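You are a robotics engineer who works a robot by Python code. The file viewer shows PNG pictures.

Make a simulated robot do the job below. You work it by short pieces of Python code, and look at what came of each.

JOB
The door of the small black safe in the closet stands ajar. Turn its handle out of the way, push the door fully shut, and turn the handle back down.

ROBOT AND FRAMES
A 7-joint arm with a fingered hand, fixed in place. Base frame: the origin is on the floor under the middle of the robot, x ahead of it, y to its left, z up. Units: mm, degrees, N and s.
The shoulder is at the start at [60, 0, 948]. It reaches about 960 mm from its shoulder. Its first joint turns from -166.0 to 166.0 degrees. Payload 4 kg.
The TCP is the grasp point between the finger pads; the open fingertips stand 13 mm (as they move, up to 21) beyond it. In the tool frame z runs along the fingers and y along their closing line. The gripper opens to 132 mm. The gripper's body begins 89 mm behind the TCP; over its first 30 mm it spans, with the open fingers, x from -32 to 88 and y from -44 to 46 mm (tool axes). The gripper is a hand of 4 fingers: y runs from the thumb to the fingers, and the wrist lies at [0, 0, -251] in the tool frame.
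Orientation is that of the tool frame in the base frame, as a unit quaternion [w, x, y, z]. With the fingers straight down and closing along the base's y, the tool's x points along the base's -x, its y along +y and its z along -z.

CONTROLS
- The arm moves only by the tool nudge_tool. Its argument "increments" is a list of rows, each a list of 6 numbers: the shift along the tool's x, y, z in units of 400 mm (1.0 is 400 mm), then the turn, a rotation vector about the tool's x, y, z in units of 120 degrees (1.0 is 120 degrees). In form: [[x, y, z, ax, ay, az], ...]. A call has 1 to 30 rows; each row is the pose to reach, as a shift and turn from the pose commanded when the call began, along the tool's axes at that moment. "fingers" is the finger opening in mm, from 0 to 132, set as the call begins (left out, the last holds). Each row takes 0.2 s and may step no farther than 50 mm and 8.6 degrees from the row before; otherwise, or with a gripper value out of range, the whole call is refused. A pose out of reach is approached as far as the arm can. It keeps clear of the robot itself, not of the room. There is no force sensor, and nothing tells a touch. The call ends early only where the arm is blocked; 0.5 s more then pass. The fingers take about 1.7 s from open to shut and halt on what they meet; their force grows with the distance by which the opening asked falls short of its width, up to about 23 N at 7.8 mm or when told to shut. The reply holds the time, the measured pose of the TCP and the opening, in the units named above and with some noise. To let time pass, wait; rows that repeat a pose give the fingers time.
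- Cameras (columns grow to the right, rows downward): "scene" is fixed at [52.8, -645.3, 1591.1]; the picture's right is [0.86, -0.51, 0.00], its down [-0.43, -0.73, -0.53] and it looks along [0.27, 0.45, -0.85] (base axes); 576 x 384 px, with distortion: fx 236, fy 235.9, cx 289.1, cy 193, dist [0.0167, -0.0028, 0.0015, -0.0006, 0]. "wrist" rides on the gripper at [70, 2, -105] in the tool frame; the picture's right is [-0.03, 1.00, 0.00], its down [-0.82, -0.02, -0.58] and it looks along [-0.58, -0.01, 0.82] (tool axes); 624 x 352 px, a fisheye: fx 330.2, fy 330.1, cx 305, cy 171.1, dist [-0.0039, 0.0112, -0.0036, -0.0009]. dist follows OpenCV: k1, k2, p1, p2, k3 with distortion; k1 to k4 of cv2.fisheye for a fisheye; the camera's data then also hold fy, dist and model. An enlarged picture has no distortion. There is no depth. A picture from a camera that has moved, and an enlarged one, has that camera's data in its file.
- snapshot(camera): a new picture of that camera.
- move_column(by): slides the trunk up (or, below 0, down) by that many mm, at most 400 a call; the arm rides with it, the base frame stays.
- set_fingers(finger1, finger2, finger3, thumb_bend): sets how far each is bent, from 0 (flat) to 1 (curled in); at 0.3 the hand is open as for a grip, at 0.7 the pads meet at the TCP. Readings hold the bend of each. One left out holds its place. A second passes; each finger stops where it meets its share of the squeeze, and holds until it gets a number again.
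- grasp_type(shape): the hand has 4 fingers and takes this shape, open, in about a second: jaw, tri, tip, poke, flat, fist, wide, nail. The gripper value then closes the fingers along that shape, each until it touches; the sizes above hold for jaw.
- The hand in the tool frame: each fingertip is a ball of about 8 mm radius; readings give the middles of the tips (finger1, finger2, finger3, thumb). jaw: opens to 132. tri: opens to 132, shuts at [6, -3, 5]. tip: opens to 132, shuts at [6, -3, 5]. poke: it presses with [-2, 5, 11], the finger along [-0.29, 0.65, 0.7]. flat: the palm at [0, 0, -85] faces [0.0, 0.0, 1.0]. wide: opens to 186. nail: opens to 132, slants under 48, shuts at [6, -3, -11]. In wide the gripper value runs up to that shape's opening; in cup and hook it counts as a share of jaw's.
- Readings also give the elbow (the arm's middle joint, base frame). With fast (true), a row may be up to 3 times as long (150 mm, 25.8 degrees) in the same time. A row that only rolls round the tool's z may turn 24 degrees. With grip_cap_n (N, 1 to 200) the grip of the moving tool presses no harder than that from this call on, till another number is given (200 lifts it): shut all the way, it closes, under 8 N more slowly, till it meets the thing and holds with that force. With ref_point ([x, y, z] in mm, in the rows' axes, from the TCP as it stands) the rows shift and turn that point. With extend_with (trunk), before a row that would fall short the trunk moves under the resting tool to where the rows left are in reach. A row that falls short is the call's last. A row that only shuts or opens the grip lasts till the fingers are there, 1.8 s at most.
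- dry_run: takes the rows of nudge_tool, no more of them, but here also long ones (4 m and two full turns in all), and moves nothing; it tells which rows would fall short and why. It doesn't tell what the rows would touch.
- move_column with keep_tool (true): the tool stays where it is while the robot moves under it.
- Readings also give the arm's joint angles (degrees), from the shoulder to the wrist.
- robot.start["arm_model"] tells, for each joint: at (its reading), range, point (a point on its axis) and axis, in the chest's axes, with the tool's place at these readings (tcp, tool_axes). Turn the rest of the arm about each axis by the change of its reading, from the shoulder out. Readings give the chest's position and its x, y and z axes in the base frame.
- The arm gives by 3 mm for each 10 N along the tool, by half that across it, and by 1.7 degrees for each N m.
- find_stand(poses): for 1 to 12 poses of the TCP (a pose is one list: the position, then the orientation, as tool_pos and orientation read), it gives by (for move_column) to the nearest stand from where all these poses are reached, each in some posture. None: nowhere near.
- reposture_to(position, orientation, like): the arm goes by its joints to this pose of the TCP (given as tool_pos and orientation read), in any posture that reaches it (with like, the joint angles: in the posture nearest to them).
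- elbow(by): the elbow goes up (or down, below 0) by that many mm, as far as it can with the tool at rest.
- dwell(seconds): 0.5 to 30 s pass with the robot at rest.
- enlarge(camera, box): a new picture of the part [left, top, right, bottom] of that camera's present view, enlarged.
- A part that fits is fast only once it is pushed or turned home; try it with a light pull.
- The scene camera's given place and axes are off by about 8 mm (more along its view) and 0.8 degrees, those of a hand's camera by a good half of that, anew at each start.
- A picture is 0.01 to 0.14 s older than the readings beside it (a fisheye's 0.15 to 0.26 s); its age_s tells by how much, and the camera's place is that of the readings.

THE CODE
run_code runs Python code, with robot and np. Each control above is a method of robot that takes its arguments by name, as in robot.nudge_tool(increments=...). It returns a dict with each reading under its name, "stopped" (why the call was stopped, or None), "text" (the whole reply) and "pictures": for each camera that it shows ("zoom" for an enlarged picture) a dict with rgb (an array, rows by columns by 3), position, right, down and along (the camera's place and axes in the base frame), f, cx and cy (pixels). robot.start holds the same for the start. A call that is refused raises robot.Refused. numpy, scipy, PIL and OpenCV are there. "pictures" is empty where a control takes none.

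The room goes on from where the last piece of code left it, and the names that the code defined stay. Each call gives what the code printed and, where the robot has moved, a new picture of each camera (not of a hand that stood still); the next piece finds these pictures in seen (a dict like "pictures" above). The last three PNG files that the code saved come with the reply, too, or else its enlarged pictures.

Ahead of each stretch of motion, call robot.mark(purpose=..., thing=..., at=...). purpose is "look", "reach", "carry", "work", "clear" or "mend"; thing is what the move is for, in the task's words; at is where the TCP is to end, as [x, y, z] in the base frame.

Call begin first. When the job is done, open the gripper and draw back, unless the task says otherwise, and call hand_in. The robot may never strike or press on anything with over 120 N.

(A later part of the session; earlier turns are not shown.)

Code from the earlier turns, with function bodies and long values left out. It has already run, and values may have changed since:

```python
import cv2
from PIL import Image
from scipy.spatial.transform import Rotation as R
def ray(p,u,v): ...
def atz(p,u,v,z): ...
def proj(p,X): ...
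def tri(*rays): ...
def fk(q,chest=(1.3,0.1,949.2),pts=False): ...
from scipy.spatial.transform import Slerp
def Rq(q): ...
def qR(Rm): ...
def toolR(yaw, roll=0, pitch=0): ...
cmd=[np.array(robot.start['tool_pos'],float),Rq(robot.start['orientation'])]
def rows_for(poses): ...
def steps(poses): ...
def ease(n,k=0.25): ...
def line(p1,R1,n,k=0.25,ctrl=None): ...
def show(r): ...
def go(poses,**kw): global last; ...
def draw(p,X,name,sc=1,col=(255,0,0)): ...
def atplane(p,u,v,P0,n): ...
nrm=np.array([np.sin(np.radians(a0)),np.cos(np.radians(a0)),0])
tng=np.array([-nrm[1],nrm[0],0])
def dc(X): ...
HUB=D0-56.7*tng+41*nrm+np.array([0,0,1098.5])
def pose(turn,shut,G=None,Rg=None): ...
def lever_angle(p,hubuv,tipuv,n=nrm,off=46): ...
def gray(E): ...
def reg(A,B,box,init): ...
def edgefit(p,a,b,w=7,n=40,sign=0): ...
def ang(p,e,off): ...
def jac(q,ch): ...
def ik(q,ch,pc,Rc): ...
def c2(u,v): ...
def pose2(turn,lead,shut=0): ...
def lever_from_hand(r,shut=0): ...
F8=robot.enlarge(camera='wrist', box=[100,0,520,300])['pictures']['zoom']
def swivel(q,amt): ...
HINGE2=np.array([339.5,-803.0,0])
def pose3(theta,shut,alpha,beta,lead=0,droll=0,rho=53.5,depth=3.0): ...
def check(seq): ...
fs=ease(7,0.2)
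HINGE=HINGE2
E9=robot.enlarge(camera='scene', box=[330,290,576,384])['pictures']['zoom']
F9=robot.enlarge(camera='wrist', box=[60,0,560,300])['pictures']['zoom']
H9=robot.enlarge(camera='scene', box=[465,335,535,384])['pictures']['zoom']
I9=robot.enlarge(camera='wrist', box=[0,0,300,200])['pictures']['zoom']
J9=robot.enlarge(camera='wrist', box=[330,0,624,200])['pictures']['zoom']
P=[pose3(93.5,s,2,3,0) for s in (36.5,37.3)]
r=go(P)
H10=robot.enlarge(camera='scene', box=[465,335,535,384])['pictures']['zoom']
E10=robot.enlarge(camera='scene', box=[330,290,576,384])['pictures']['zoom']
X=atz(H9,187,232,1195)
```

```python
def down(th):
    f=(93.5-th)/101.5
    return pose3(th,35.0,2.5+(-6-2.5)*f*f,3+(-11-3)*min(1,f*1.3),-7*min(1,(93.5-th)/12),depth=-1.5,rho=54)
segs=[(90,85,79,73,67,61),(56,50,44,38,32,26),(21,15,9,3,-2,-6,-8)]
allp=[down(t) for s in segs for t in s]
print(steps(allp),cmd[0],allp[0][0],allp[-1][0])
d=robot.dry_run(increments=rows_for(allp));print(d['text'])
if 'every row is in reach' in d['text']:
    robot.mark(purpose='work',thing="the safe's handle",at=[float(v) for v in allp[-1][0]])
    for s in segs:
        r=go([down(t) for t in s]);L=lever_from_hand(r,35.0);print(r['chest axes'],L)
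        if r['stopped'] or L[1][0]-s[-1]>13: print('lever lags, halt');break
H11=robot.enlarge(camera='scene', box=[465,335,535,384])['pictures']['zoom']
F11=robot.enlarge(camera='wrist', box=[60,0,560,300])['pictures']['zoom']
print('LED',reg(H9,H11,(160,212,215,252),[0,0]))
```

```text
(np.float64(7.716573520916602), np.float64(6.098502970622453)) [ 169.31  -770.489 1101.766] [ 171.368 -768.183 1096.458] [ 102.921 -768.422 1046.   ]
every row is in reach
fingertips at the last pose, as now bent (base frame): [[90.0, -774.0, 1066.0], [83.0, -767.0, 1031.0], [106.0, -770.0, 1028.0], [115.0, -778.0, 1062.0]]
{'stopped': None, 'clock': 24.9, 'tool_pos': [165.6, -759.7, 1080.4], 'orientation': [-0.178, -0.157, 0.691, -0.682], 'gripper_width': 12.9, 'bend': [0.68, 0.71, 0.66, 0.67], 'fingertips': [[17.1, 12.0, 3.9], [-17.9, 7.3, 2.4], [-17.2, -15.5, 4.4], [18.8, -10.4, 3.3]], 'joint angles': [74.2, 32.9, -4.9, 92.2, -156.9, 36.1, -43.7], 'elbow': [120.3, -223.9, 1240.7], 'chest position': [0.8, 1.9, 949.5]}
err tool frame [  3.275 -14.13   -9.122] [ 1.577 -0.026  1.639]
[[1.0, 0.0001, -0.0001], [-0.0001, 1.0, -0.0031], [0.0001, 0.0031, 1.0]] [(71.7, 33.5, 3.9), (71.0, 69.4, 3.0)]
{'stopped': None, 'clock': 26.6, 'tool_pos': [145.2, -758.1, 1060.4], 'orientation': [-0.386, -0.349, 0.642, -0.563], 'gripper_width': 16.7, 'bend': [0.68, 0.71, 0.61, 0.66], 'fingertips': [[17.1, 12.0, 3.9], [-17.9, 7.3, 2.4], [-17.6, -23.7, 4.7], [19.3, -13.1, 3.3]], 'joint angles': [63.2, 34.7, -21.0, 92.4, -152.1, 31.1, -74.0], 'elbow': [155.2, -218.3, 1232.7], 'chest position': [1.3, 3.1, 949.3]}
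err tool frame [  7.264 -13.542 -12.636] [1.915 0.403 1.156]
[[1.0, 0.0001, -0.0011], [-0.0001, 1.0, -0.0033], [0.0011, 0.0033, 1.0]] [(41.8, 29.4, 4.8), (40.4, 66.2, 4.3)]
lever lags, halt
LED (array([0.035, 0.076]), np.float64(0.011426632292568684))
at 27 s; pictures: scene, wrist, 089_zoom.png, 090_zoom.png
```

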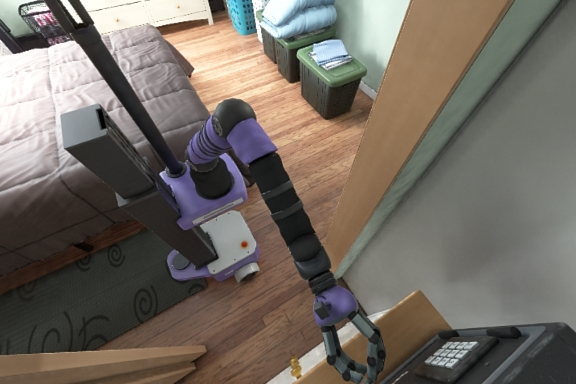

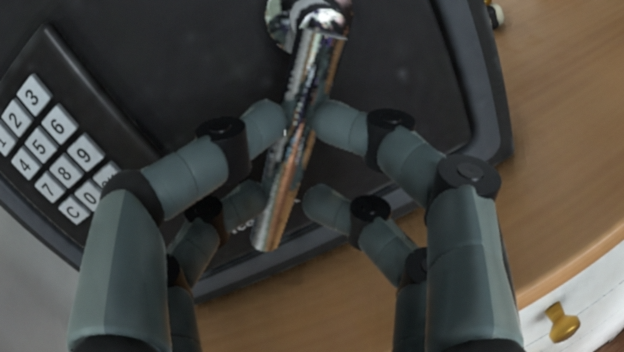

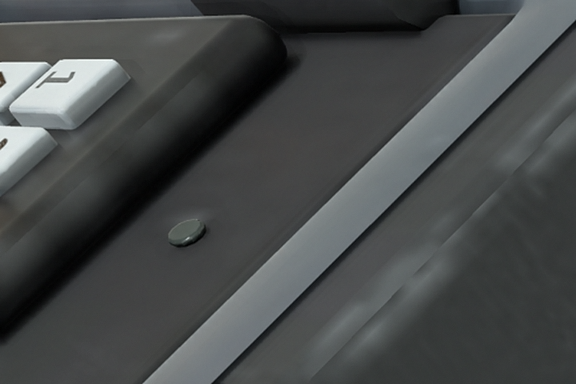

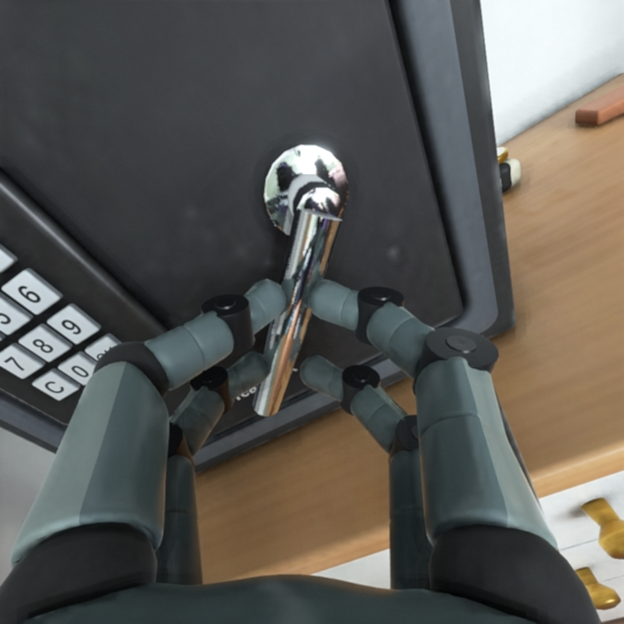

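```python
Dr=R.from_euler('z',35.0,degrees=True)
HUBc=HINGE2+Dr.apply(HUB-HINGE2);nc=Dr.apply(nrm);tc=Dr.apply(tng);print(HUBc,nc,tc)
K11=robot.enlarge(camera='wrist', box=[170,0,440,270])['pictures']['zoom']
L11=robot.enlarge(camera='scene', box=[310,290,430,384])['pictures']['zoom']
print('rosette',tri(ray(F9,293.5,178),ray(F11,306,190),ray(F8,298,116)) )
print('rosette F9/F11',tri(ray(F9,293.5,178),ray(F11,306,190)))
for y in (-800,-804,-808):
    print(y,atplane(F9,293.5,178,[0,y,0],nc),atplane(F11,306,190,[0,y,0],nc),'dia',np.linalg.norm(atplane(F11,264,190,[0,y,0],nc)-atplane(F11,348.5,190,[0,y,0],nc)))
a=ray(F11,320,217)[1];b=ray(F11,266,411)[1];v=np.cross(np.cross(a,b),nc);v*=np.sign(-v[2]);print('lever',np.degrees(np.arctan2(-v@tc,-v[2])))
tp=np.array(last['tool_pos']);Rt=Rq(last['orientation']);print(tp+Rt.apply(last['fingertips']))
```

```text
[ 117.363 -766.871 1098.5  ] [-0.003  1.     0.   ] [-1.    -0.003  0.   ]
rosette (array([ 116.26 , -792.423, 1100.155]), [5.298274079998321, 1.0875692555701506, 5.56171450602475])
rosette F9/F11 (array([ 114.172, -809.515, 1098.   ]), [0.5596739409335809, 0.559673940933786])
-800 [ 112.667 -799.607 1097.557] [ 115.156 -799.598 1099.597] dia 38.33538496856021
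-804 [ 113.078 -803.605 1097.848] [ 114.953 -803.599 1098.837] dia 39.39530757799627
-808 [ 113.49  -807.604 1098.14 ] [ 114.75  -807.599 1098.076] dia 40.45523018743229
lever 43.682931028612835
[[ 126.368 -760.732 1069.889]
 [ 146.714 -759.347 1041.019]
 [ 173.707 -765.428 1055.188]
 [ 147.58  -763.238 1083.268]]
at 27 s; pictures: 092_zoom.png, 093_zoom.png
```

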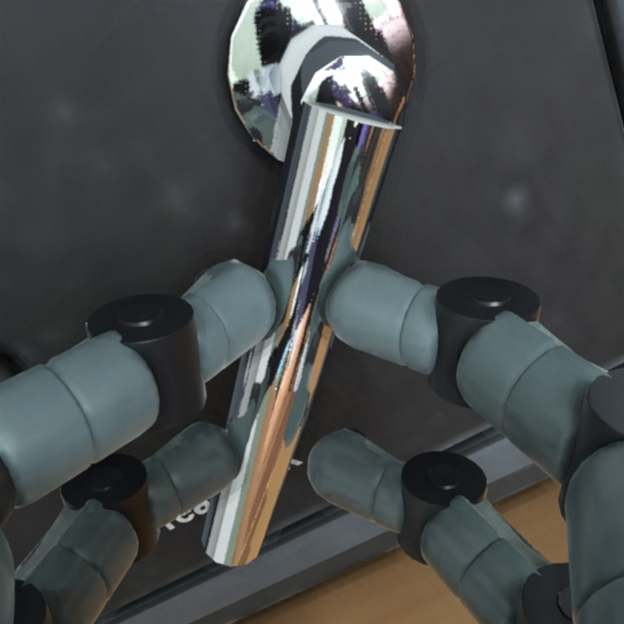

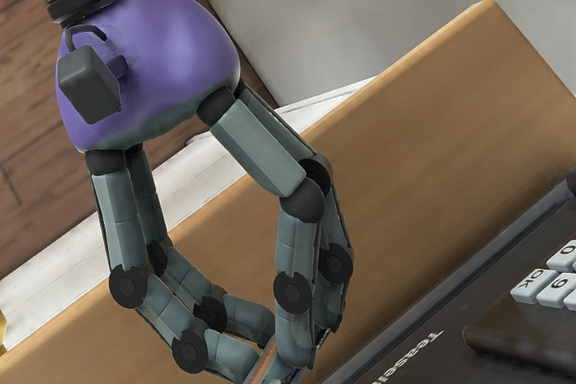

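```python
HC=np.array([114.3,-766.5,1098.0])
def pose4(theta,alpha,beta,lead=0,rho=74,depth=0):
    Q=R.from_rotvec(-nc*np.radians(theta))
    return HC+Q.apply(np.array([0,0,-rho])-tc*lead)+depth*nc, Q*toolR(-0.2-beta,0,alpha)
P=[pose4(33,0.5,-8,-1,rho=50,depth=4),pose4(39,0,-8,0,rho=53,depth=4),pose4(43,-1,-8,0,rho=62,depth=2),pose4(43.7,-2,-8,0,rho=71,depth=0),pose4(43.7,-2,-8,0,rho=74,depth=-0.5)]
print(steps(P),cmd[0],last['tool_pos'],[p for p,_ in P])
fin=[pose4(t,-2,-8-4*(43.7-t)/47,-9) for t in (35,25,15,5,-4,-7)]
d=robot.dry_run(increments=rows_for(P+fin));print(d['text'])
if 'every row is in reach' in d['text']:
    robot.mark(purpose='mend',thing="the safe's handle",at=[float(v) for v in P[-1][0]])
    r=go(P,fingers=38)
    K12=robot.enlarge(camera='wrist', box=[170,0,440,270])['pictures']['zoom']
    L12=robot.enlarge(camera='scene', box=[310,290,430,384])['pictures']['zoom']
```

```text
(np.float64(12.017146429131337), np.float64(7.045891074424135)) [ 134.748 -768.311 1046.897] [145.2, -758.1, 1060.4] [array([ 140.679, -762.408, 1055.522]), array([ 147.64 , -762.384, 1056.811]), array([ 156.577, -764.352, 1052.656]), array([ 163.352, -766.329, 1046.669]), array([ 165.427, -766.822, 1044.5  ])]
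every row is in reach
fingertips at the last pose, as now bent (base frame): [[85.0, -769.0, 1045.0], [87.0, -767.0, 1009.0], [115.0, -776.0, 1006.0], [110.0, -774.0, 1044.0]]
{'stopped': None, 'clock': 28.1, 'tool_pos': [164.5, -767.7, 1045.7], 'orientation': [-0.283, -0.269, 0.698, -0.6], 'gripper_width': 36.3, 'bend': [0.59, 0.59, 0.58, 0.59], 'fingertips': [[18.4, 25.7, 5.0], [-18.3, 25.6, 4.8], [-18.4, -27.4, 5.7], [18.7, -27.3, 5.3]], 'joint angles': [67.5, 35.1, -13.4, 90.3, -149.2, 29.0, -64.2], 'elbow': [145.0, -226.5, 1229.6], 'chest position': [-0.3, -0.6, 948.6]}
err tool frame [ 1.538 -0.277  0.792] [0.102 0.047 0.097]
at 28 s; pictures: scene, wrist, 096_zoom.png, 097_zoom.png
```

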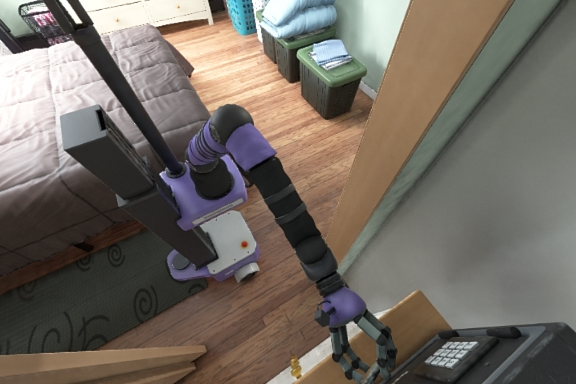

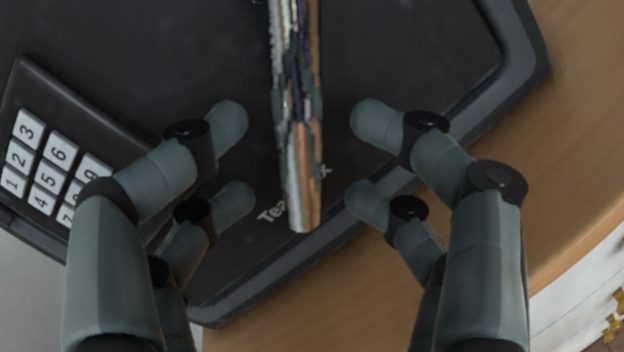

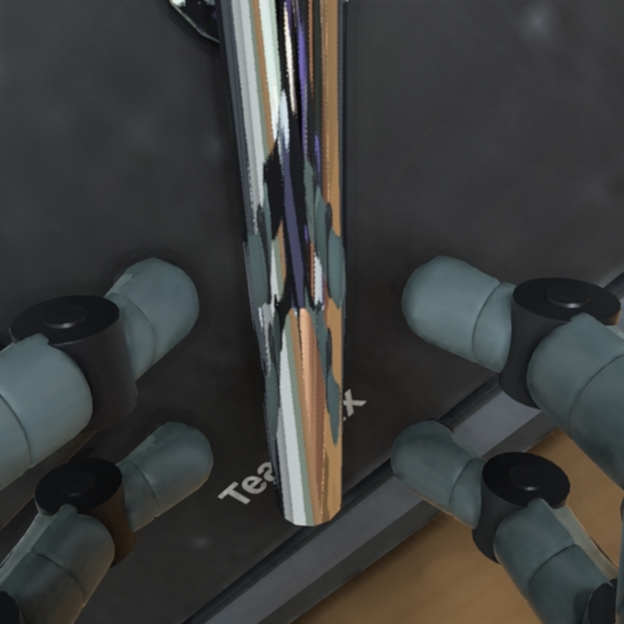

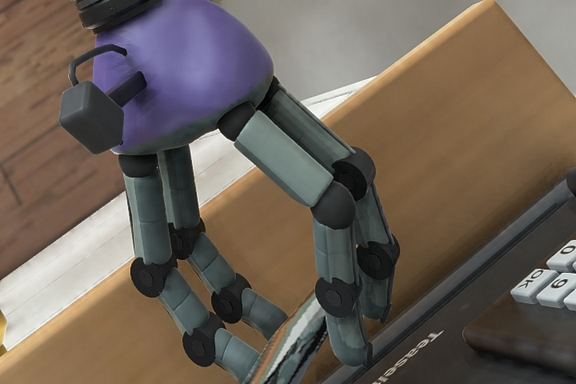

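```python
H12=robot.enlarge(camera='scene', box=[465,335,535,384])['pictures']['zoom']
print('LED',reg(H9,H12,(160,212,215,252),[0,0]))
def lever_c(r):
    tp=np.array(r['tool_pos']);Rt=Rq(r['orientation']);t=np.array(r['fingertips']);out=[]
    for a,b in ((0,3),(1,2)):
        d=tp+Rt.apply((t[a]+t[b])/2)-HC
        out.append((round(float(np.degrees(np.arctan2(-d@tc,-d[2]))),1),round(float(np.hypot(d@tc,d[2])),1),round(float(d@nc),1)))
    return out
robot.mark(purpose='reach',thing="the safe's handle",at=[float(v) for v in cmd[0]])
r=go([pose4(43.7,-2,-8,0,depth=-0.5)]*4,fingers=0);print(lever_c(r))
def down2(t,lead=-9): return pose4(t,-2,-8-3*(43.7-t)/47,lead*min(1,(43.7-t)/8),depth=-2)
robot.mark(purpose='work',thing="the safe's handle",at=[float(v) for v in down2(0)[0]])
r=go([down2(t) for t in (41.5,38,33.5,28.5,23.5,18.5,13.5,8.5,4,1,0)]);print(r['chest axes'],lever_c(r))
K13=robot.enlarge(camera='wrist', box=[60,0,560,300])['pictures']['zoom']
H13=robot.enlarge(camera='scene', box=[465,335,535,384])['pictures']['zoom']
print('LED',reg(H9,H13,(160,212,215,252),[0,0]))
```

```text
LED (array([0.068, 0.003]), np.float64(0.006987881381064653))
{'stopped': None, 'clock': 29.8, 'tool_pos': [165.9, -767.8, 1044.7], 'orientation': [-0.283, -0.27, 0.698, -0.6], 'gripper_width': 12.8, 'bend': [0.68, 0.68, 0.67, 0.66], 'fingertips': [[17.9, 12.1, 3.1], [-18.8, 13.1, 4.1], [-17.8, -12.5, 5.2], [18.8, -13.4, 5.0]], 'joint angles': [67.5, 35.1, -13.4, 90.2, -149.3, 28.9, -64.2], 'elbow': [145.0, -226.5, 1229.6], 'chest position': [-0.2, -0.7, 948.6]}
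err tool frame [-0.149 -0.609  0.91 ] [ 0.134 -0.021  0.016]
[(44.2, 56.0, -6.2), (43.5, 92.6, -5.4)]
{'stopped': 'stopped in row 10: the arm was blocked; the commanded pose is now the measured one', 'clock': 33.1, 'tool_pos': [152.3, -783.3, 1041.0], 'orientation': [-0.481, -0.416, 0.59, -0.498], 'gripper_width': 9.4, 'bend': [0.73, 0.78, 0.66, 0.68], 'fingertips': [[18.0, 4.2, 1.6], [-18.0, -6.6, -3.9], [-18.2, -16.8, 4.6], [18.4, -6.3, 2.4]], 'joint angles': [57.7, 41.8, -28.8, 87.1, -145.7, 31.2, -89.1], 'elbow': [189.3, -240.4, 1201.2], 'chest position': [0.9, -0.1, 949.1]}
err tool frame [ 17.195 -48.907   5.284] [ 1.728 -0.56  10.739]
[[1.0, 0.0001, -0.001], [-0.0001, 1.0, 0.0006], [0.001, -0.0006, 1.0]] [(42.0, 52.5, -19.3), (36.0, 89.7, -19.0)]
LED (array([-2.496, -2.943]), np.float64(0.017757121473550797))
at 33 s; pictures: scene, wrist, 099_zoom.png, 102_zoom.png, 103_zoom.png
```

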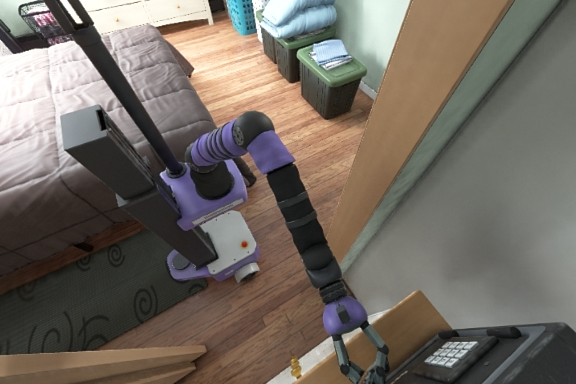

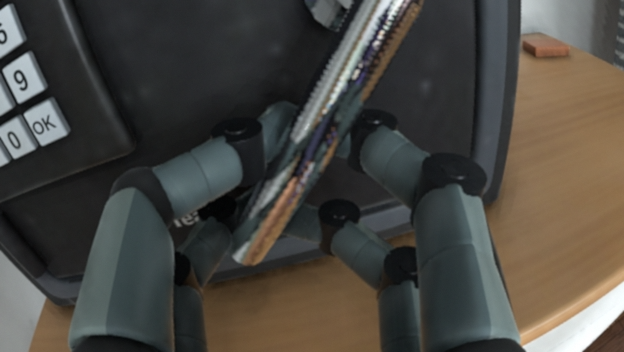

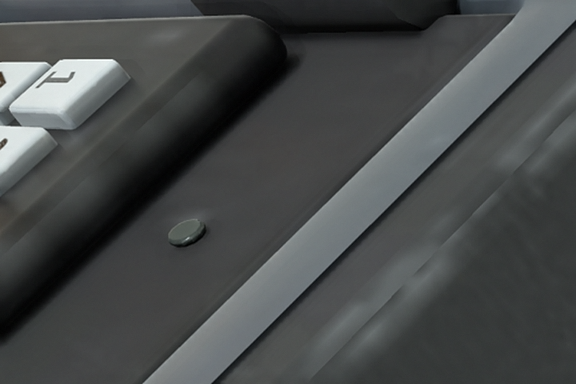

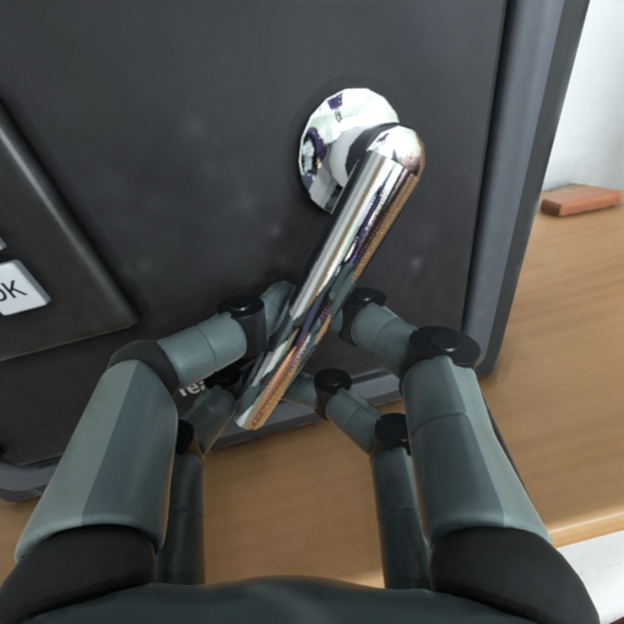

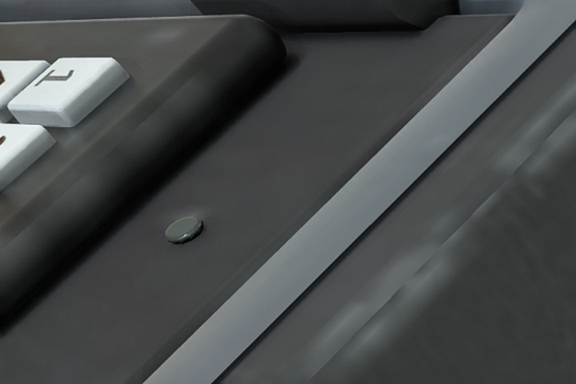

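```python
cmd[0]=np.array(last['tool_pos'],float);cmd[1]=Rq(last['orientation'])
print(last['text'])
M13=robot.enlarge(camera='wrist', box=[170,0,460,290])['pictures']['zoom']
N13=robot.enlarge(camera='wrist', box=[380,0,624,244])['pictures']['zoom']
O13=robot.enlarge(camera='scene', box=[310,290,430,384])['pictures']['zoom']
def lev_ang(p,a,b):
    a=ray(p,*a)[1];b=ray(p,*b)[1];v=np.cross(np.cross(a,b),nc);v*=np.sign(-v[2]);return np.degrees(np.arctan2(-v@tc,-v[2]))
print('now',lev_ang(K13,(394,160),(248,422)),'before',lev_ang(K12,(281,3),(312,515)))
print('hub',atplane(K13,350,151,[0,-803,0],nc))
tp=np.array(last['tool_pos']);Rt=Rq(last['orientation']);print(tp+Rt.apply(last['fingertips']))
```

```text
clock: 33.1
tool_pos: [152.3, -783.3, 1041.0]
orientation: [-0.481, -0.416, 0.59, -0.498]
gripper_width: 9.4
shape: jaw
bend: [0.73, 0.78, 0.66, 0.68]
fingertips: [[18.0, 4.2, 1.6], [-18.0, -6.6, -3.9], [-18.2, -16.8, 4.6], [18.4, -6.3, 2.4]]
joint angles: [57.7, 41.8, -28.8, 87.1, -145.7, 31.2, -89.1]
elbow: [189.3, -240.4, 1201.2]
joints allow a turn about the tool's z of: [340.0, -120.0]
trunk travel left (down, up): [-394.0, 196.0]
chest position: [0.9, -0.1, 949.1]
chest axes: [[1.0, 0.0001, -0.001], [-0.0001, 1.0, 0.0006], [0.001, -0.0006, 1.0]]
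stopped in row 10: the arm was blocked; the commanded pose is now the measured one
now 39.03531144683306 before 42.75749504715123
hub [ 116.371 -802.594 1099.988]
[[ 144.535 -784.427 1057.812]
 [ 162.744 -780.282 1024.734]
 [ 171.369 -790.287 1026.094]
 [ 154.515 -786.884 1060.138]]
at 33 s; pictures: 105_zoom.png, 106_zoom.png, 107_zoom.png
```

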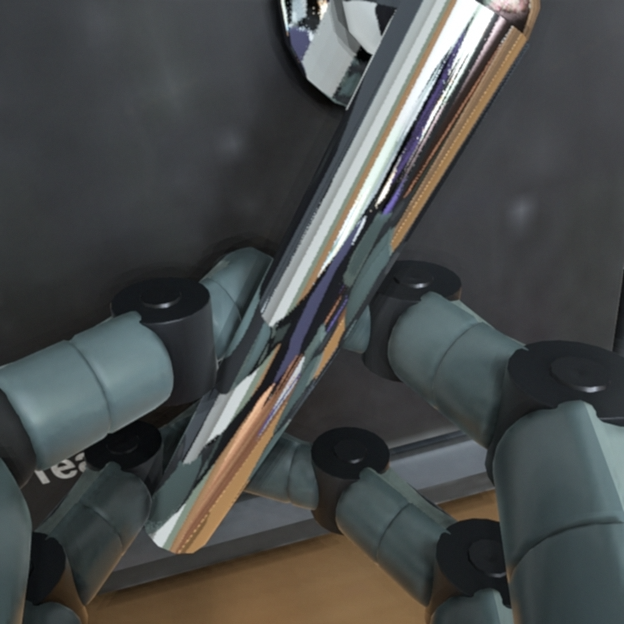

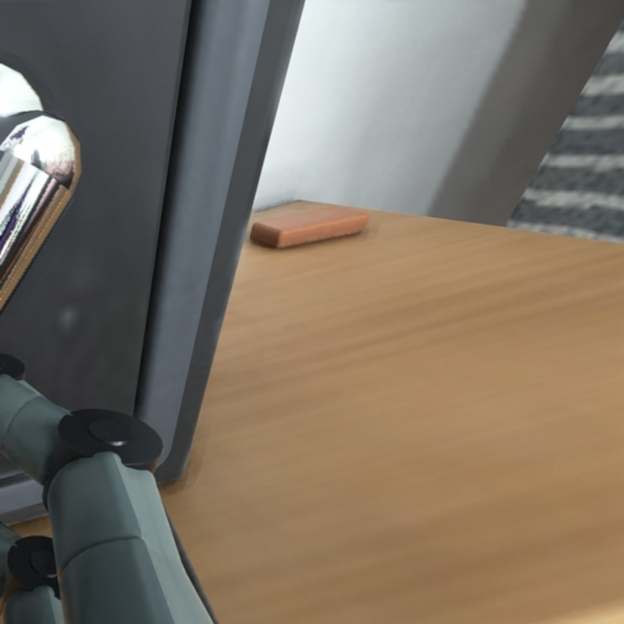

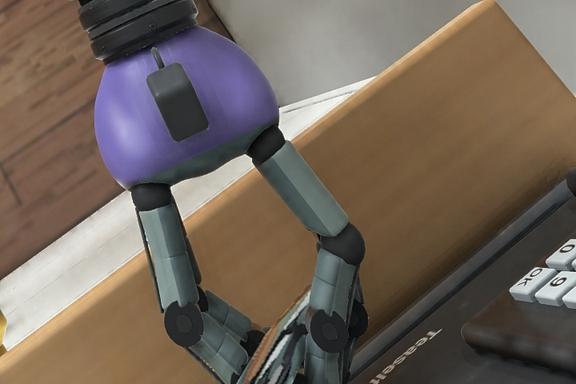

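```python
p1,R1=pose4(39,-6,-8,0,rho=75,depth=4.5)
p0,R0=cmd[0].copy(),cmd[1]
sl=Slerp([0,1],R.concatenate([R0,R1]));P=[]
for fr,fd in ((.12,.03),(.38,.15),(.64,.4),(.86,.7),(1,.92),(1,1)):
    p=p0+(p1-p0)*fr;p[1]=p0[1]+(p1[1]-p0[1])*fd;P.append((p,sl(fr)))
print(steps(P),p1)
robot.mark(purpose='mend',thing="the safe's handle",at=[float(v) for v in p1])
r=go(P,fingers=38);print(r['chest axes'],lever_c(r))
K14=robot.enlarge(camera='wrist', box=[170,0,440,270])['pictures']['zoom']
H14=robot.enlarge(camera='scene', box=[465,335,535,384])['pictures']['zoom']
O14=robot.enlarge(camera='scene', box=[335,330,405,384])['pictures']['zoom']
print('LED',reg(H9,H14,(160,212,215,252),[0,0]))
```

```text
(np.float64(6.754822485094214), np.float64(7.63404119294164)) [ 161.483 -761.835 1039.714]
{'stopped': None, 'clock': 34.8, 'tool_pos': [156.0, -760.8, 1040.1], 'orientation': [-0.297, -0.319, 0.693, -0.574], 'gripper_width': 39.1, 'bend': [0.59, 0.58, 0.58, 0.58], 'fingertips': [[18.5, 26.1, 4.5], [-17.4, 27.8, 4.3], [-18.4, -28.1, 5.4], [18.1, -26.9, 4.9]], 'joint angles': [68.3, 33.7, -14.0, 91.7, -153.9, 25.7, -66.1], 'elbow': [137.0, -225.5, 1234.6], 'chest position': [-0.1, 0.1, 948.2]}
err tool frame [ 3.677  4.123 -0.874] [-0.173  0.433 -1.221]
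[[1.0, 0.0003, -0.0001], [-0.0003, 1.0, 0.0001], [0.0001, -0.0001, 1.0]] [(34.6, 53.7, -0.9), (36.0, 89.7, 2.5)]
LED (array([-2.543, -2.927]), np.float64(0.014452990144491196))
at 35 s; pictures: scene, wrist, 109_zoom.png, 110_zoom.png, 111_zoom.png
```

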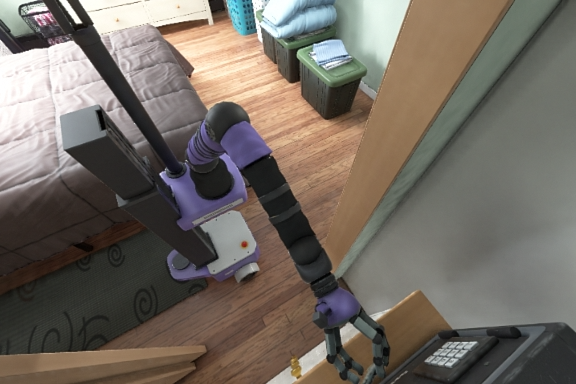

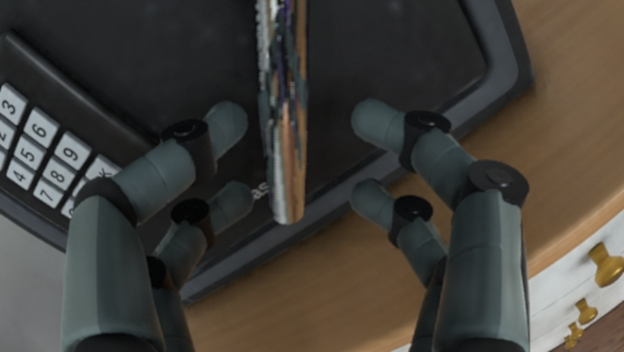

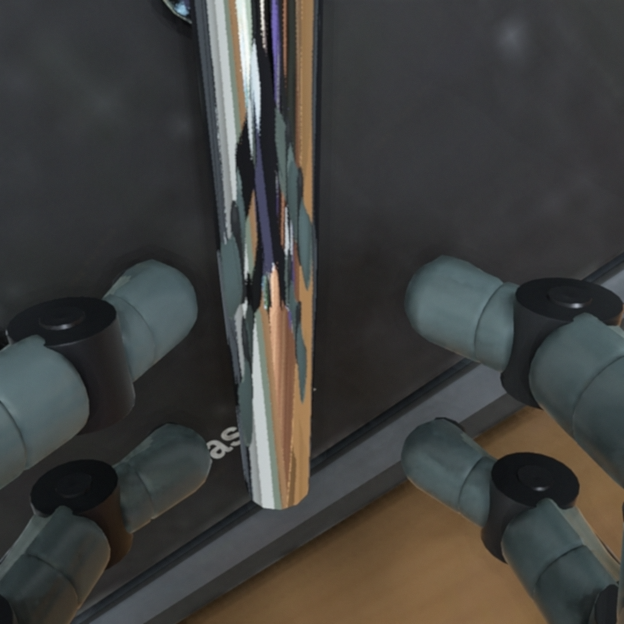

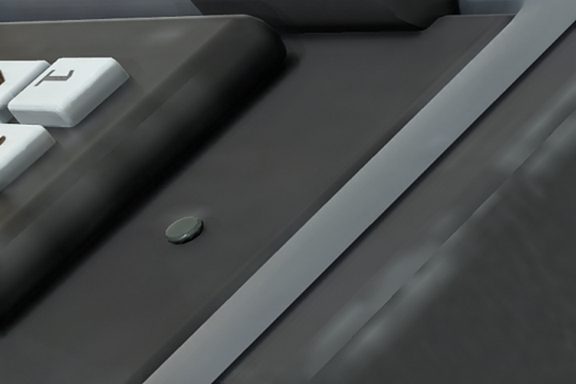

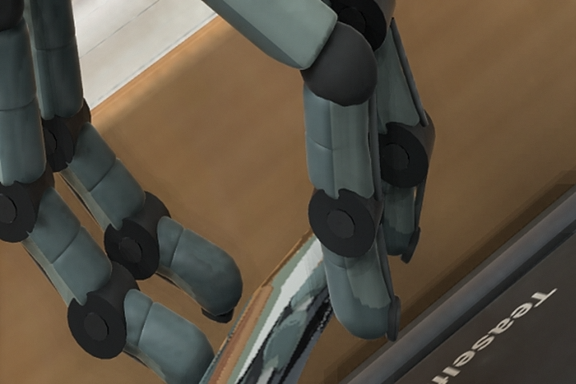

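```python
cmd[0]=np.array(last['tool_pos'],float);cmd[1]=Rq(last['orientation'])
TH=lev_ang(K14,(256,3),(279,498));print('lever',TH)
g=pose4(39,-6,-8,0,rho=75,depth=4.0)
robot.mark(purpose='mend',thing="the safe's handle",at=[float(v) for v in g[0]])
r=go([g]*4,fingers=0);print(r['chest axes'],lever_c(r))
P=[pose4(39,-6,-8,0,rho=75,depth=d_) for d_ in (1,-2)]
robot.mark(purpose='work',thing="the safe's door",at=[float(v) for v in P[-1][0]])
r=go(P);print(r['chest axes'],lever_c(r))
K15=robot.enlarge(camera='wrist', box=[170,0,440,270])['pictures']['zoom']
H15=robot.enlarge(camera='scene', box=[465,335,535,384])['pictures']['zoom']
print('LED',reg(H9,H15,(160,212,215,252),[0,0]))
```

```text
lever 39.36317609278963
{'stopped': None, 'clock': 36.1, 'tool_pos': [162.8, -763.9, 1038.5], 'orientation': [-0.288, -0.316, 0.694, -0.579], 'gripper_width': 16.7, 'bend': [0.67, 0.67, 0.64, 0.64], 'fingertips': [[17.8, 13.2, 5.7], [-18.4, 13.0, 5.4], [-17.9, -18.1, 5.2], [17.7, -19.2, 4.8]], 'joint angles': [68.8, 33.9, -13.0, 91.4, -154.5, 25.8, -64.9], 'elbow': [135.5, -222.2, 1236.2], 'chest position': [-0.0, 0.2, 948.2]}
err tool frame [-1.599 -0.47   1.695] [ 0.385  0.06  -0.185]
[[1.0, 0.0003, -0.0002], [-0.0003, 1.0, 0.0], [0.0002, 0.0, 1.0]] [(41.2, 59.7, -5.0), (40.4, 95.4, -1.3)]
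{'stopped': None, 'clock': 37.0, 'tool_pos': [162.7, -766.3, 1038.3], 'orientation': [-0.287, -0.319, 0.695, -0.577], 'gripper_width': 16.0, 'bend': [0.69, 0.7, 0.66, 0.64], 'fingertips': [[18.2, 9.7, 5.1], [-17.9, 8.6, 4.2], [-18.0, -15.8, 4.0], [17.8, -15.4, 4.0]], 'joint angles': [69.1, 34.4, -12.9, 90.5, -154.7, 25.0, -64.9], 'elbow': [135.4, -225.1, 1232.2], 'chest position': [-0.2, 0.5, 948.2]}
err tool frame [-2.056  0.239 -1.812] [ 0.294 -0.324 -0.389]
[[1.0, 0.0003, 0.0], [-0.0003, 1.0, -0.0004], [0.0, 0.0004, 1.0]] [(41.0, 59.5, -6.8), (40.9, 95.2, -2.5)]
LED (array([0.046, 0.03 ]), np.float64(0.004291226621717215))
at 37 s; pictures: scene, wrist, 115_zoom.png, 116_zoom.png
```

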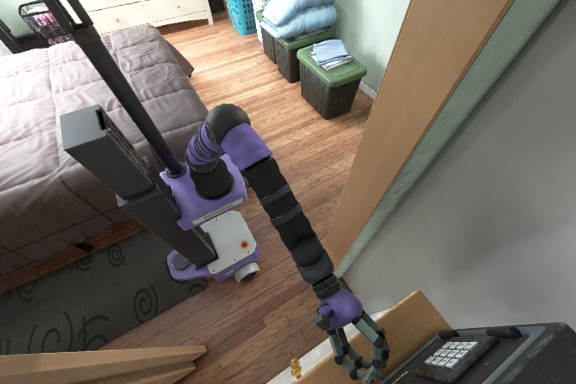

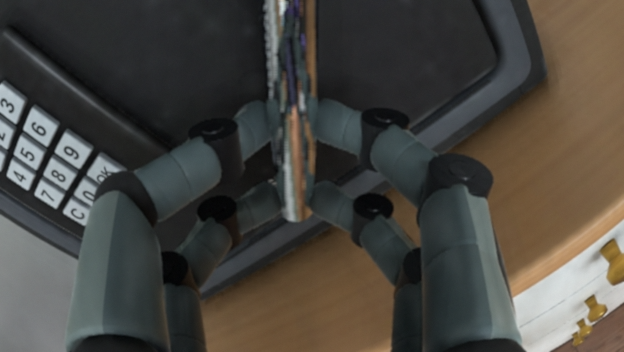

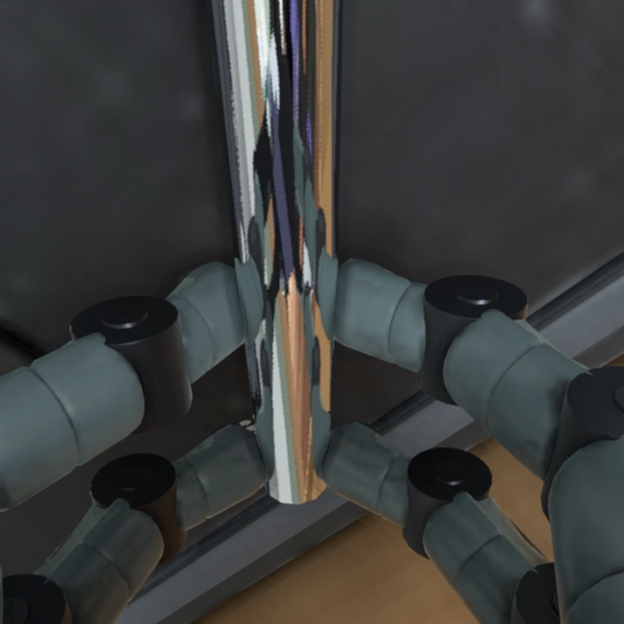

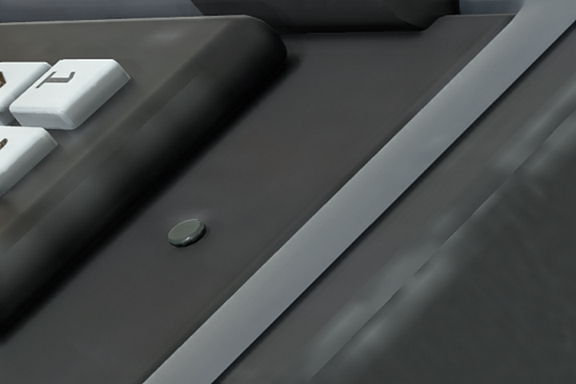

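```python
def down3(t,lead,depth=-3): return pose4(t,-6,-8,lead,rho=76.5,depth=depth)
P=[down3(38.5,-4),down3(37,-8),down3(35,-10)]
robot.mark(purpose='work',thing="the safe's handle",at=[float(v) for v in P[-1][0]])
r=go(P);print(r['chest axes'],lever_c(r))
K16=robot.enlarge(camera='wrist', box=[170,0,440,270])['pictures']['zoom']
H16=robot.enlarge(camera='scene', box=[465,335,535,384])['pictures']['zoom']
print('LED',reg(H9,H16,(160,212,215,252),[0,0]))
```

```text
{'stopped': None, 'clock': 38.1, 'tool_pos': [160.3, -766.4, 1035.7], 'orientation': [-0.304, -0.335, 0.683, -0.574], 'gripper_width': 17.0, 'bend': [0.7, 0.71, 0.64, 0.63], 'fingertips': [[18.5, 9.0, 3.6], [-18.1, 7.2, 3.0], [-17.8, -18.8, 4.0], [18.7, -16.6, 3.7]], 'joint angles': [69.3, 34.7, -13.3, 90.9, -156.6, 26.2, -65.8], 'elbow': [138.9, -225.8, 1233.1], 'chest position': [1.2, 1.0, 948.9]}
err tool frame [ -1.391 -11.422  -4.453] [ 1.184 -0.255  0.623]
[[1.0, -0.0001, -0.0015], [0.0001, 1.0, -0.0014], [0.0015, 0.0014, 1.0]] [(39.6, 59.5, -6.1), (39.6, 95.9, -2.3)]
LED (array([0.031, 0.028]), np.float64(0.004119536839425564))
at 38 s; pictures: scene, wrist, 119_zoom.png, 120_zoom.png
```

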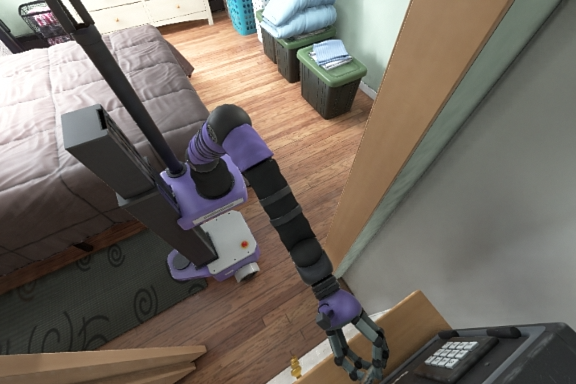

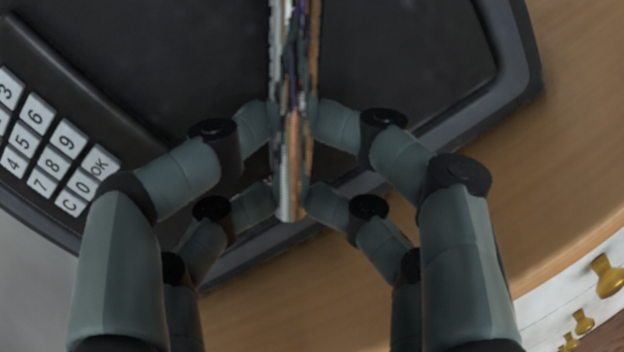

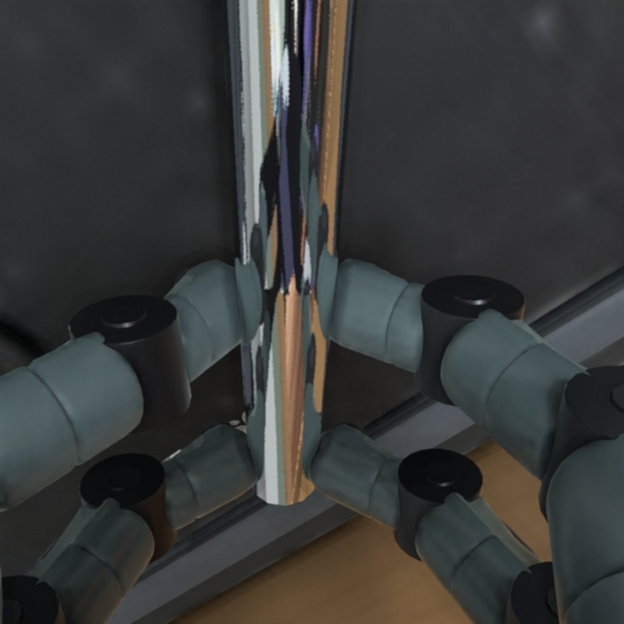

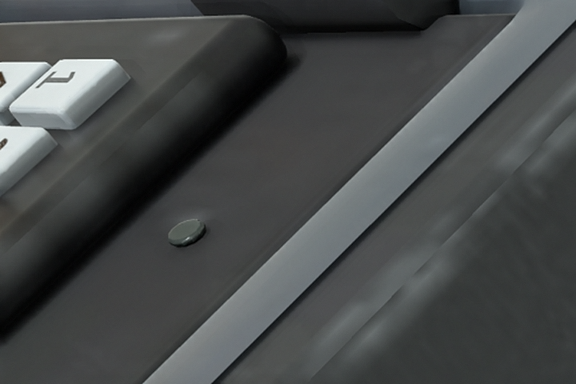

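```python
print(lev_ang(K15,(275,3),(296,492)),lev_ang(K16,(290,3),(285,495)))
P=[down3(32,-10),down3(29,-10)]
robot.mark(purpose='work',thing="the safe's handle",at=[float(v) for v in P[-1][0]])
r=go(P);print(r['chest axes'],lever_c(r))
K17=robot.enlarge(camera='wrist', box=[170,0,440,270])['pictures']['zoom']
H17=robot.enlarge(camera='scene', box=[465,335,535,384])['pictures']['zoom']
print('LED',reg(H9,H17,(160,212,215,252),[0,0]))
```

```text
39.61952261716061 39.15900777136617
{'stopped': None, 'clock': 38.8, 'tool_pos': [152.3, -766.7, 1030.6], 'orientation': [-0.339, -0.364, 0.666, -0.556], 'gripper_width': 17.0, 'bend': [0.7, 0.71, 0.64, 0.63], 'fingertips': [[18.5, 9.0, 3.6], [-18.0, 5.9, 2.6], [-17.8, -18.8, 4.0], [18.7, -16.6, 3.7]], 'joint angles': [67.6, 35.3, -16.0, 91.5, -157.0, 26.9, -69.8], 'elbow': [143.9, -229.8, 1228.5], 'chest position': [1.2, 2.0, 948.8]}
err tool frame [ -1.297 -10.085  -3.997] [ 1.197 -0.242  0.694]
[[1.0, -0.0018, -0.0012], [0.0018, 1.0, -0.001], [0.0012, 0.001, 1.0]] [(32.3, 59.3, -6.4), (33.2, 95.7, -2.5)]
LED (array([0.015, 0.066]), np.float64(0.0057579330168664455))
at 39 s; pictures: scene, wrist, 123_zoom.png, 124_zoom.png
```

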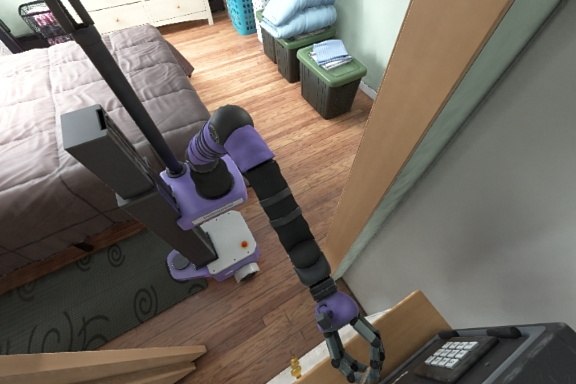

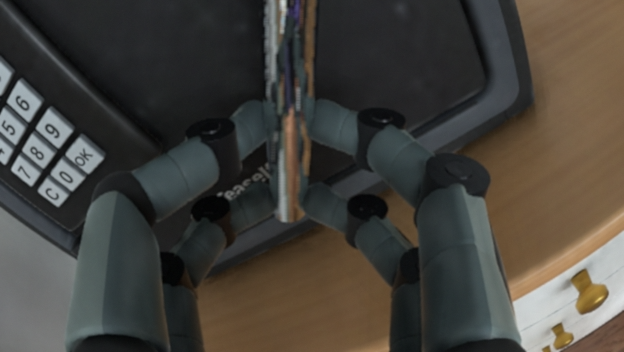

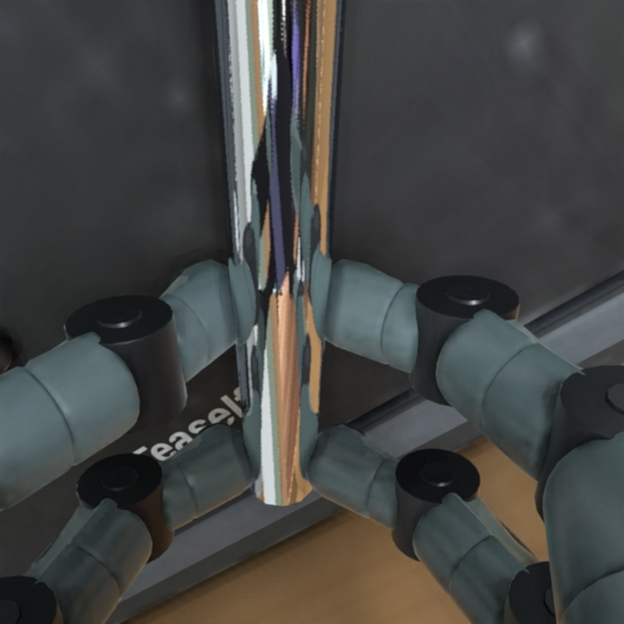

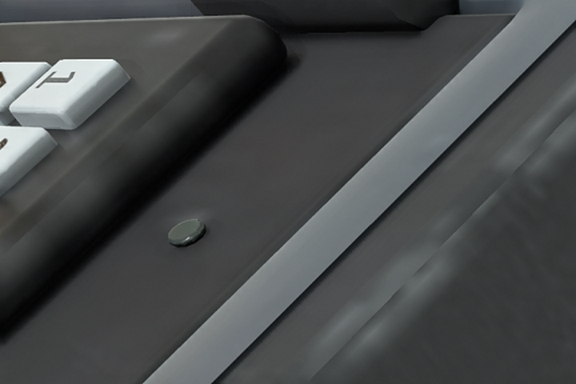

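```python
def down4(t): return pose4(t,-6,-8-2.5*(29-t)/33,-10,rho=76.5,depth=-3)
segs=[(25.5,21.5,18),(14.5,10.5,7),(3.5,-0.5,-3.5)]
d=robot.dry_run(increments=rows_for([down4(t) for s in segs for t in s]+[down4(-7)]));print(d['text'])
if 'every row is in reach' in d['text']:
    robot.mark(purpose='work',thing="the safe's handle",at=[float(v) for v in down4(-3.5)[0]])
    for s in segs:
        r=go([down4(t) for t in s]);L=lever_c(r);print(r['chest axes'],L)
        if r['stopped'] or L[1][0]-s[-1]>7 or L[1][2]<-6: print('halt');break
K18=robot.enlarge(camera='wrist', box=[60,0,560,300])['pictures']['zoom']
H18=robot.enlarge(camera='scene', box=[465,335,535,384])['pictures']['zoom']
print('LED',reg(H9,H18,(160,212,215,252),[0,0]))
```

```text
every row is in reach
fingertips at the last pose, as now bent (base frame): [[88.0, -774.0, 1042.0], [87.0, -770.0, 1006.0], [112.0, -776.0, 1003.0], [113.0, -779.0, 1039.0]]
{'stopped': None, 'clock': 39.8, 'tool_pos': [140.7, -766.2, 1025.6], 'orientation': [-0.405, -0.413, 0.633, -0.515], 'gripper_width': 17.2, 'bend': [0.7, 0.71, 0.63, 0.63], 'fingertips': [[18.5, 9.0, 3.6], [-18.0, 5.9, 2.6], [-17.8, -19.9, 4.8], [18.7, -16.6, 3.7]], 'joint angles': [64.0, 36.8, -21.9, 91.8, -155.8, 27.5, -78.0], 'elbow': [156.9, -229.1, 1226.6], 'chest position': [1.1, 2.1, 948.8]}
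err tool frame [ -1.048 -12.092  -5.044] [ 1.303 -0.147  0.529]
[[1.0, 0.0008, -0.0012], [-0.0008, 1.0, -0.0012], [0.0012, 0.0012, 1.0]] [(23.4, 59.1, -5.8), (23.8, 95.6, -2.5)]
{'stopped': None, 'clock': 40.8, 'tool_pos': [127.9, -767.3, 1023.4], 'orientation': [-0.464, -0.456, 0.595, -0.472], 'gripper_width': 16.9, 'bend': [0.7, 0.71, 0.63, 0.63], 'fingertips': [[18.5, 9.0, 3.6], [-18.0, 5.9, 2.6], [-17.8, -19.9, 4.8], [18.7, -16.6, 3.7]], 'joint angles': [60.8, 38.3, -27.3, 92.4, -155.4, 28.5, -85.3], 'elbow': [170.5, -233.1, 1218.4], 'chest position': [1.5, 1.8, 948.8]}
err tool frame [  0.32  -13.838  -4.599] [ 1.602 -0.197  0.868]
[[1.0, 0.0001, -0.0013], [-0.0001, 1.0, -0.0008], [0.0013, 0.0008, 1.0]] [(14.0, 58.0, -6.9), (13.9, 94.5, -3.6)]
{'stopped': None, 'clock': 41.8, 'tool_pos': [112.9, -767.0, 1022.6], 'orientation': [-0.518, -0.494, 0.555, -0.424], 'gripper_width': 16.9, 'bend': [0.7, 0.71, 0.63, 0.63], 'fingertips': [[18.5, 9.0, 3.6], [-18.0, 5.9, 2.6], [-17.8, -19.9, 4.8], [18.7, -16.6, 3.7]], 'joint angles': [58.0, 39.9, -32.5, 92.9, -155.1, 29.4, -92.3], 'elbow': [183.5, -232.1, 1211.1], 'chest position': [1.5, 1.6, 948.8]}
err tool frame [  0.641 -12.53   -4.955] [ 1.599 -0.532  0.931]
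[[1.0, 0.0003, -0.0014], [-0.0003, 1.0, -0.0006], [0.0014, 0.0006, 1.0]] [(2.2, 57.5, -6.7), (2.7, 94.0, -3.3)]
LED (array([0.016, 0.085]), np.float64(0.011218717321753502))
at 42 s; pictures: scene, wrist, 130_zoom.png, 131_zoom.png
```

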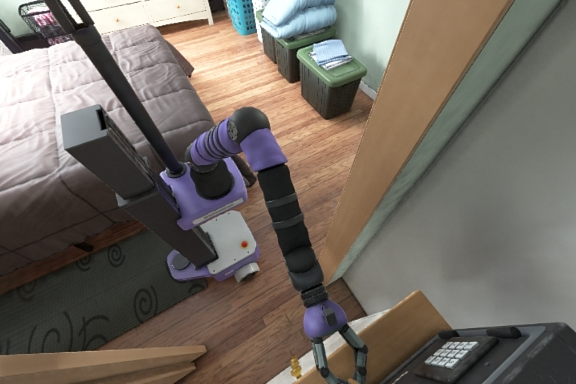

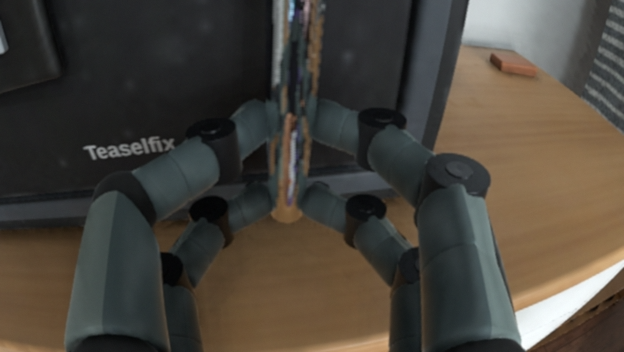

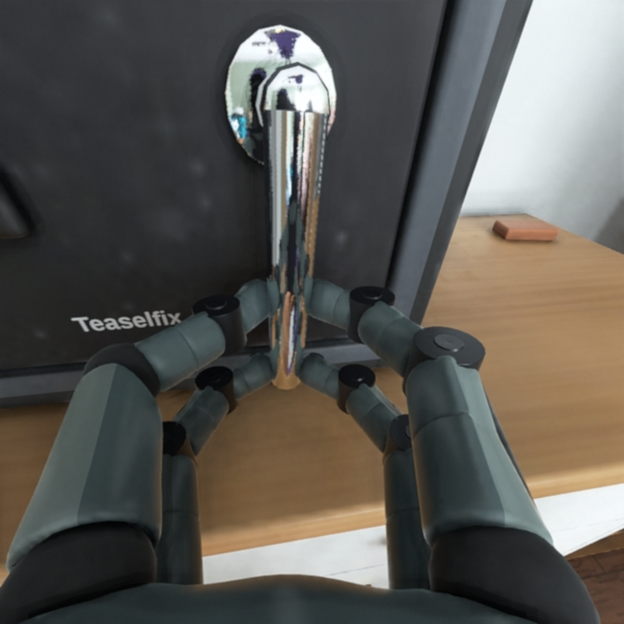

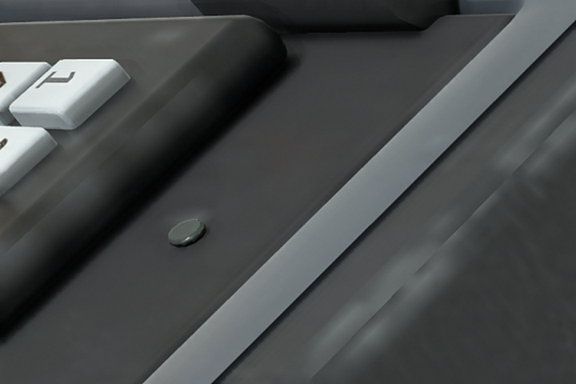

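```python
print('before',lev_ang(K18,(297,113),(286,380)))
robot.mark(purpose='work',thing="the safe's handle",at=[float(v) for v in down4(-6.7)[0]])
r=go([down4(-5.5),down4(-6.7)]);print(r['chest axes'],lever_c(r))
K19=robot.enlarge(camera='wrist', box=[190,0,490,260])['pictures']['zoom']
```

```text
before 2.7931455309497784
{'stopped': None, 'clock': 42.7, 'tool_pos': [110.6, -766.8, 1023.1], 'orientation': [-0.536, -0.504, 0.54, -0.408], 'gripper_width': 17.1, 'bend': [0.7, 0.72, 0.63, 0.63], 'fingertips': [[18.8, 8.5, 4.9], [-18.1, 5.1, 3.9], [-18.2, -21.2, 3.6], [18.7, -16.6, 3.7]], 'joint angles': [57.1, 40.6, -34.1, 93.0, -155.0, 29.9, -94.4], 'elbow': [188.7, -231.1, 1207.4], 'chest position': [1.7, 1.7, 948.8]}
err tool frame [  1.099 -14.297  -5.609] [ 1.472 -0.399  0.734]
[[1.0, 0.0003, -0.0016], [-0.0003, 1.0, -0.0008], [0.0016, 0.0008, 1.0]] [(1.1, 57.1, -7.2), (1.3, 94.1, -3.3)]
at 43 s; pictures: scene, wrist, 134_zoom.png
```

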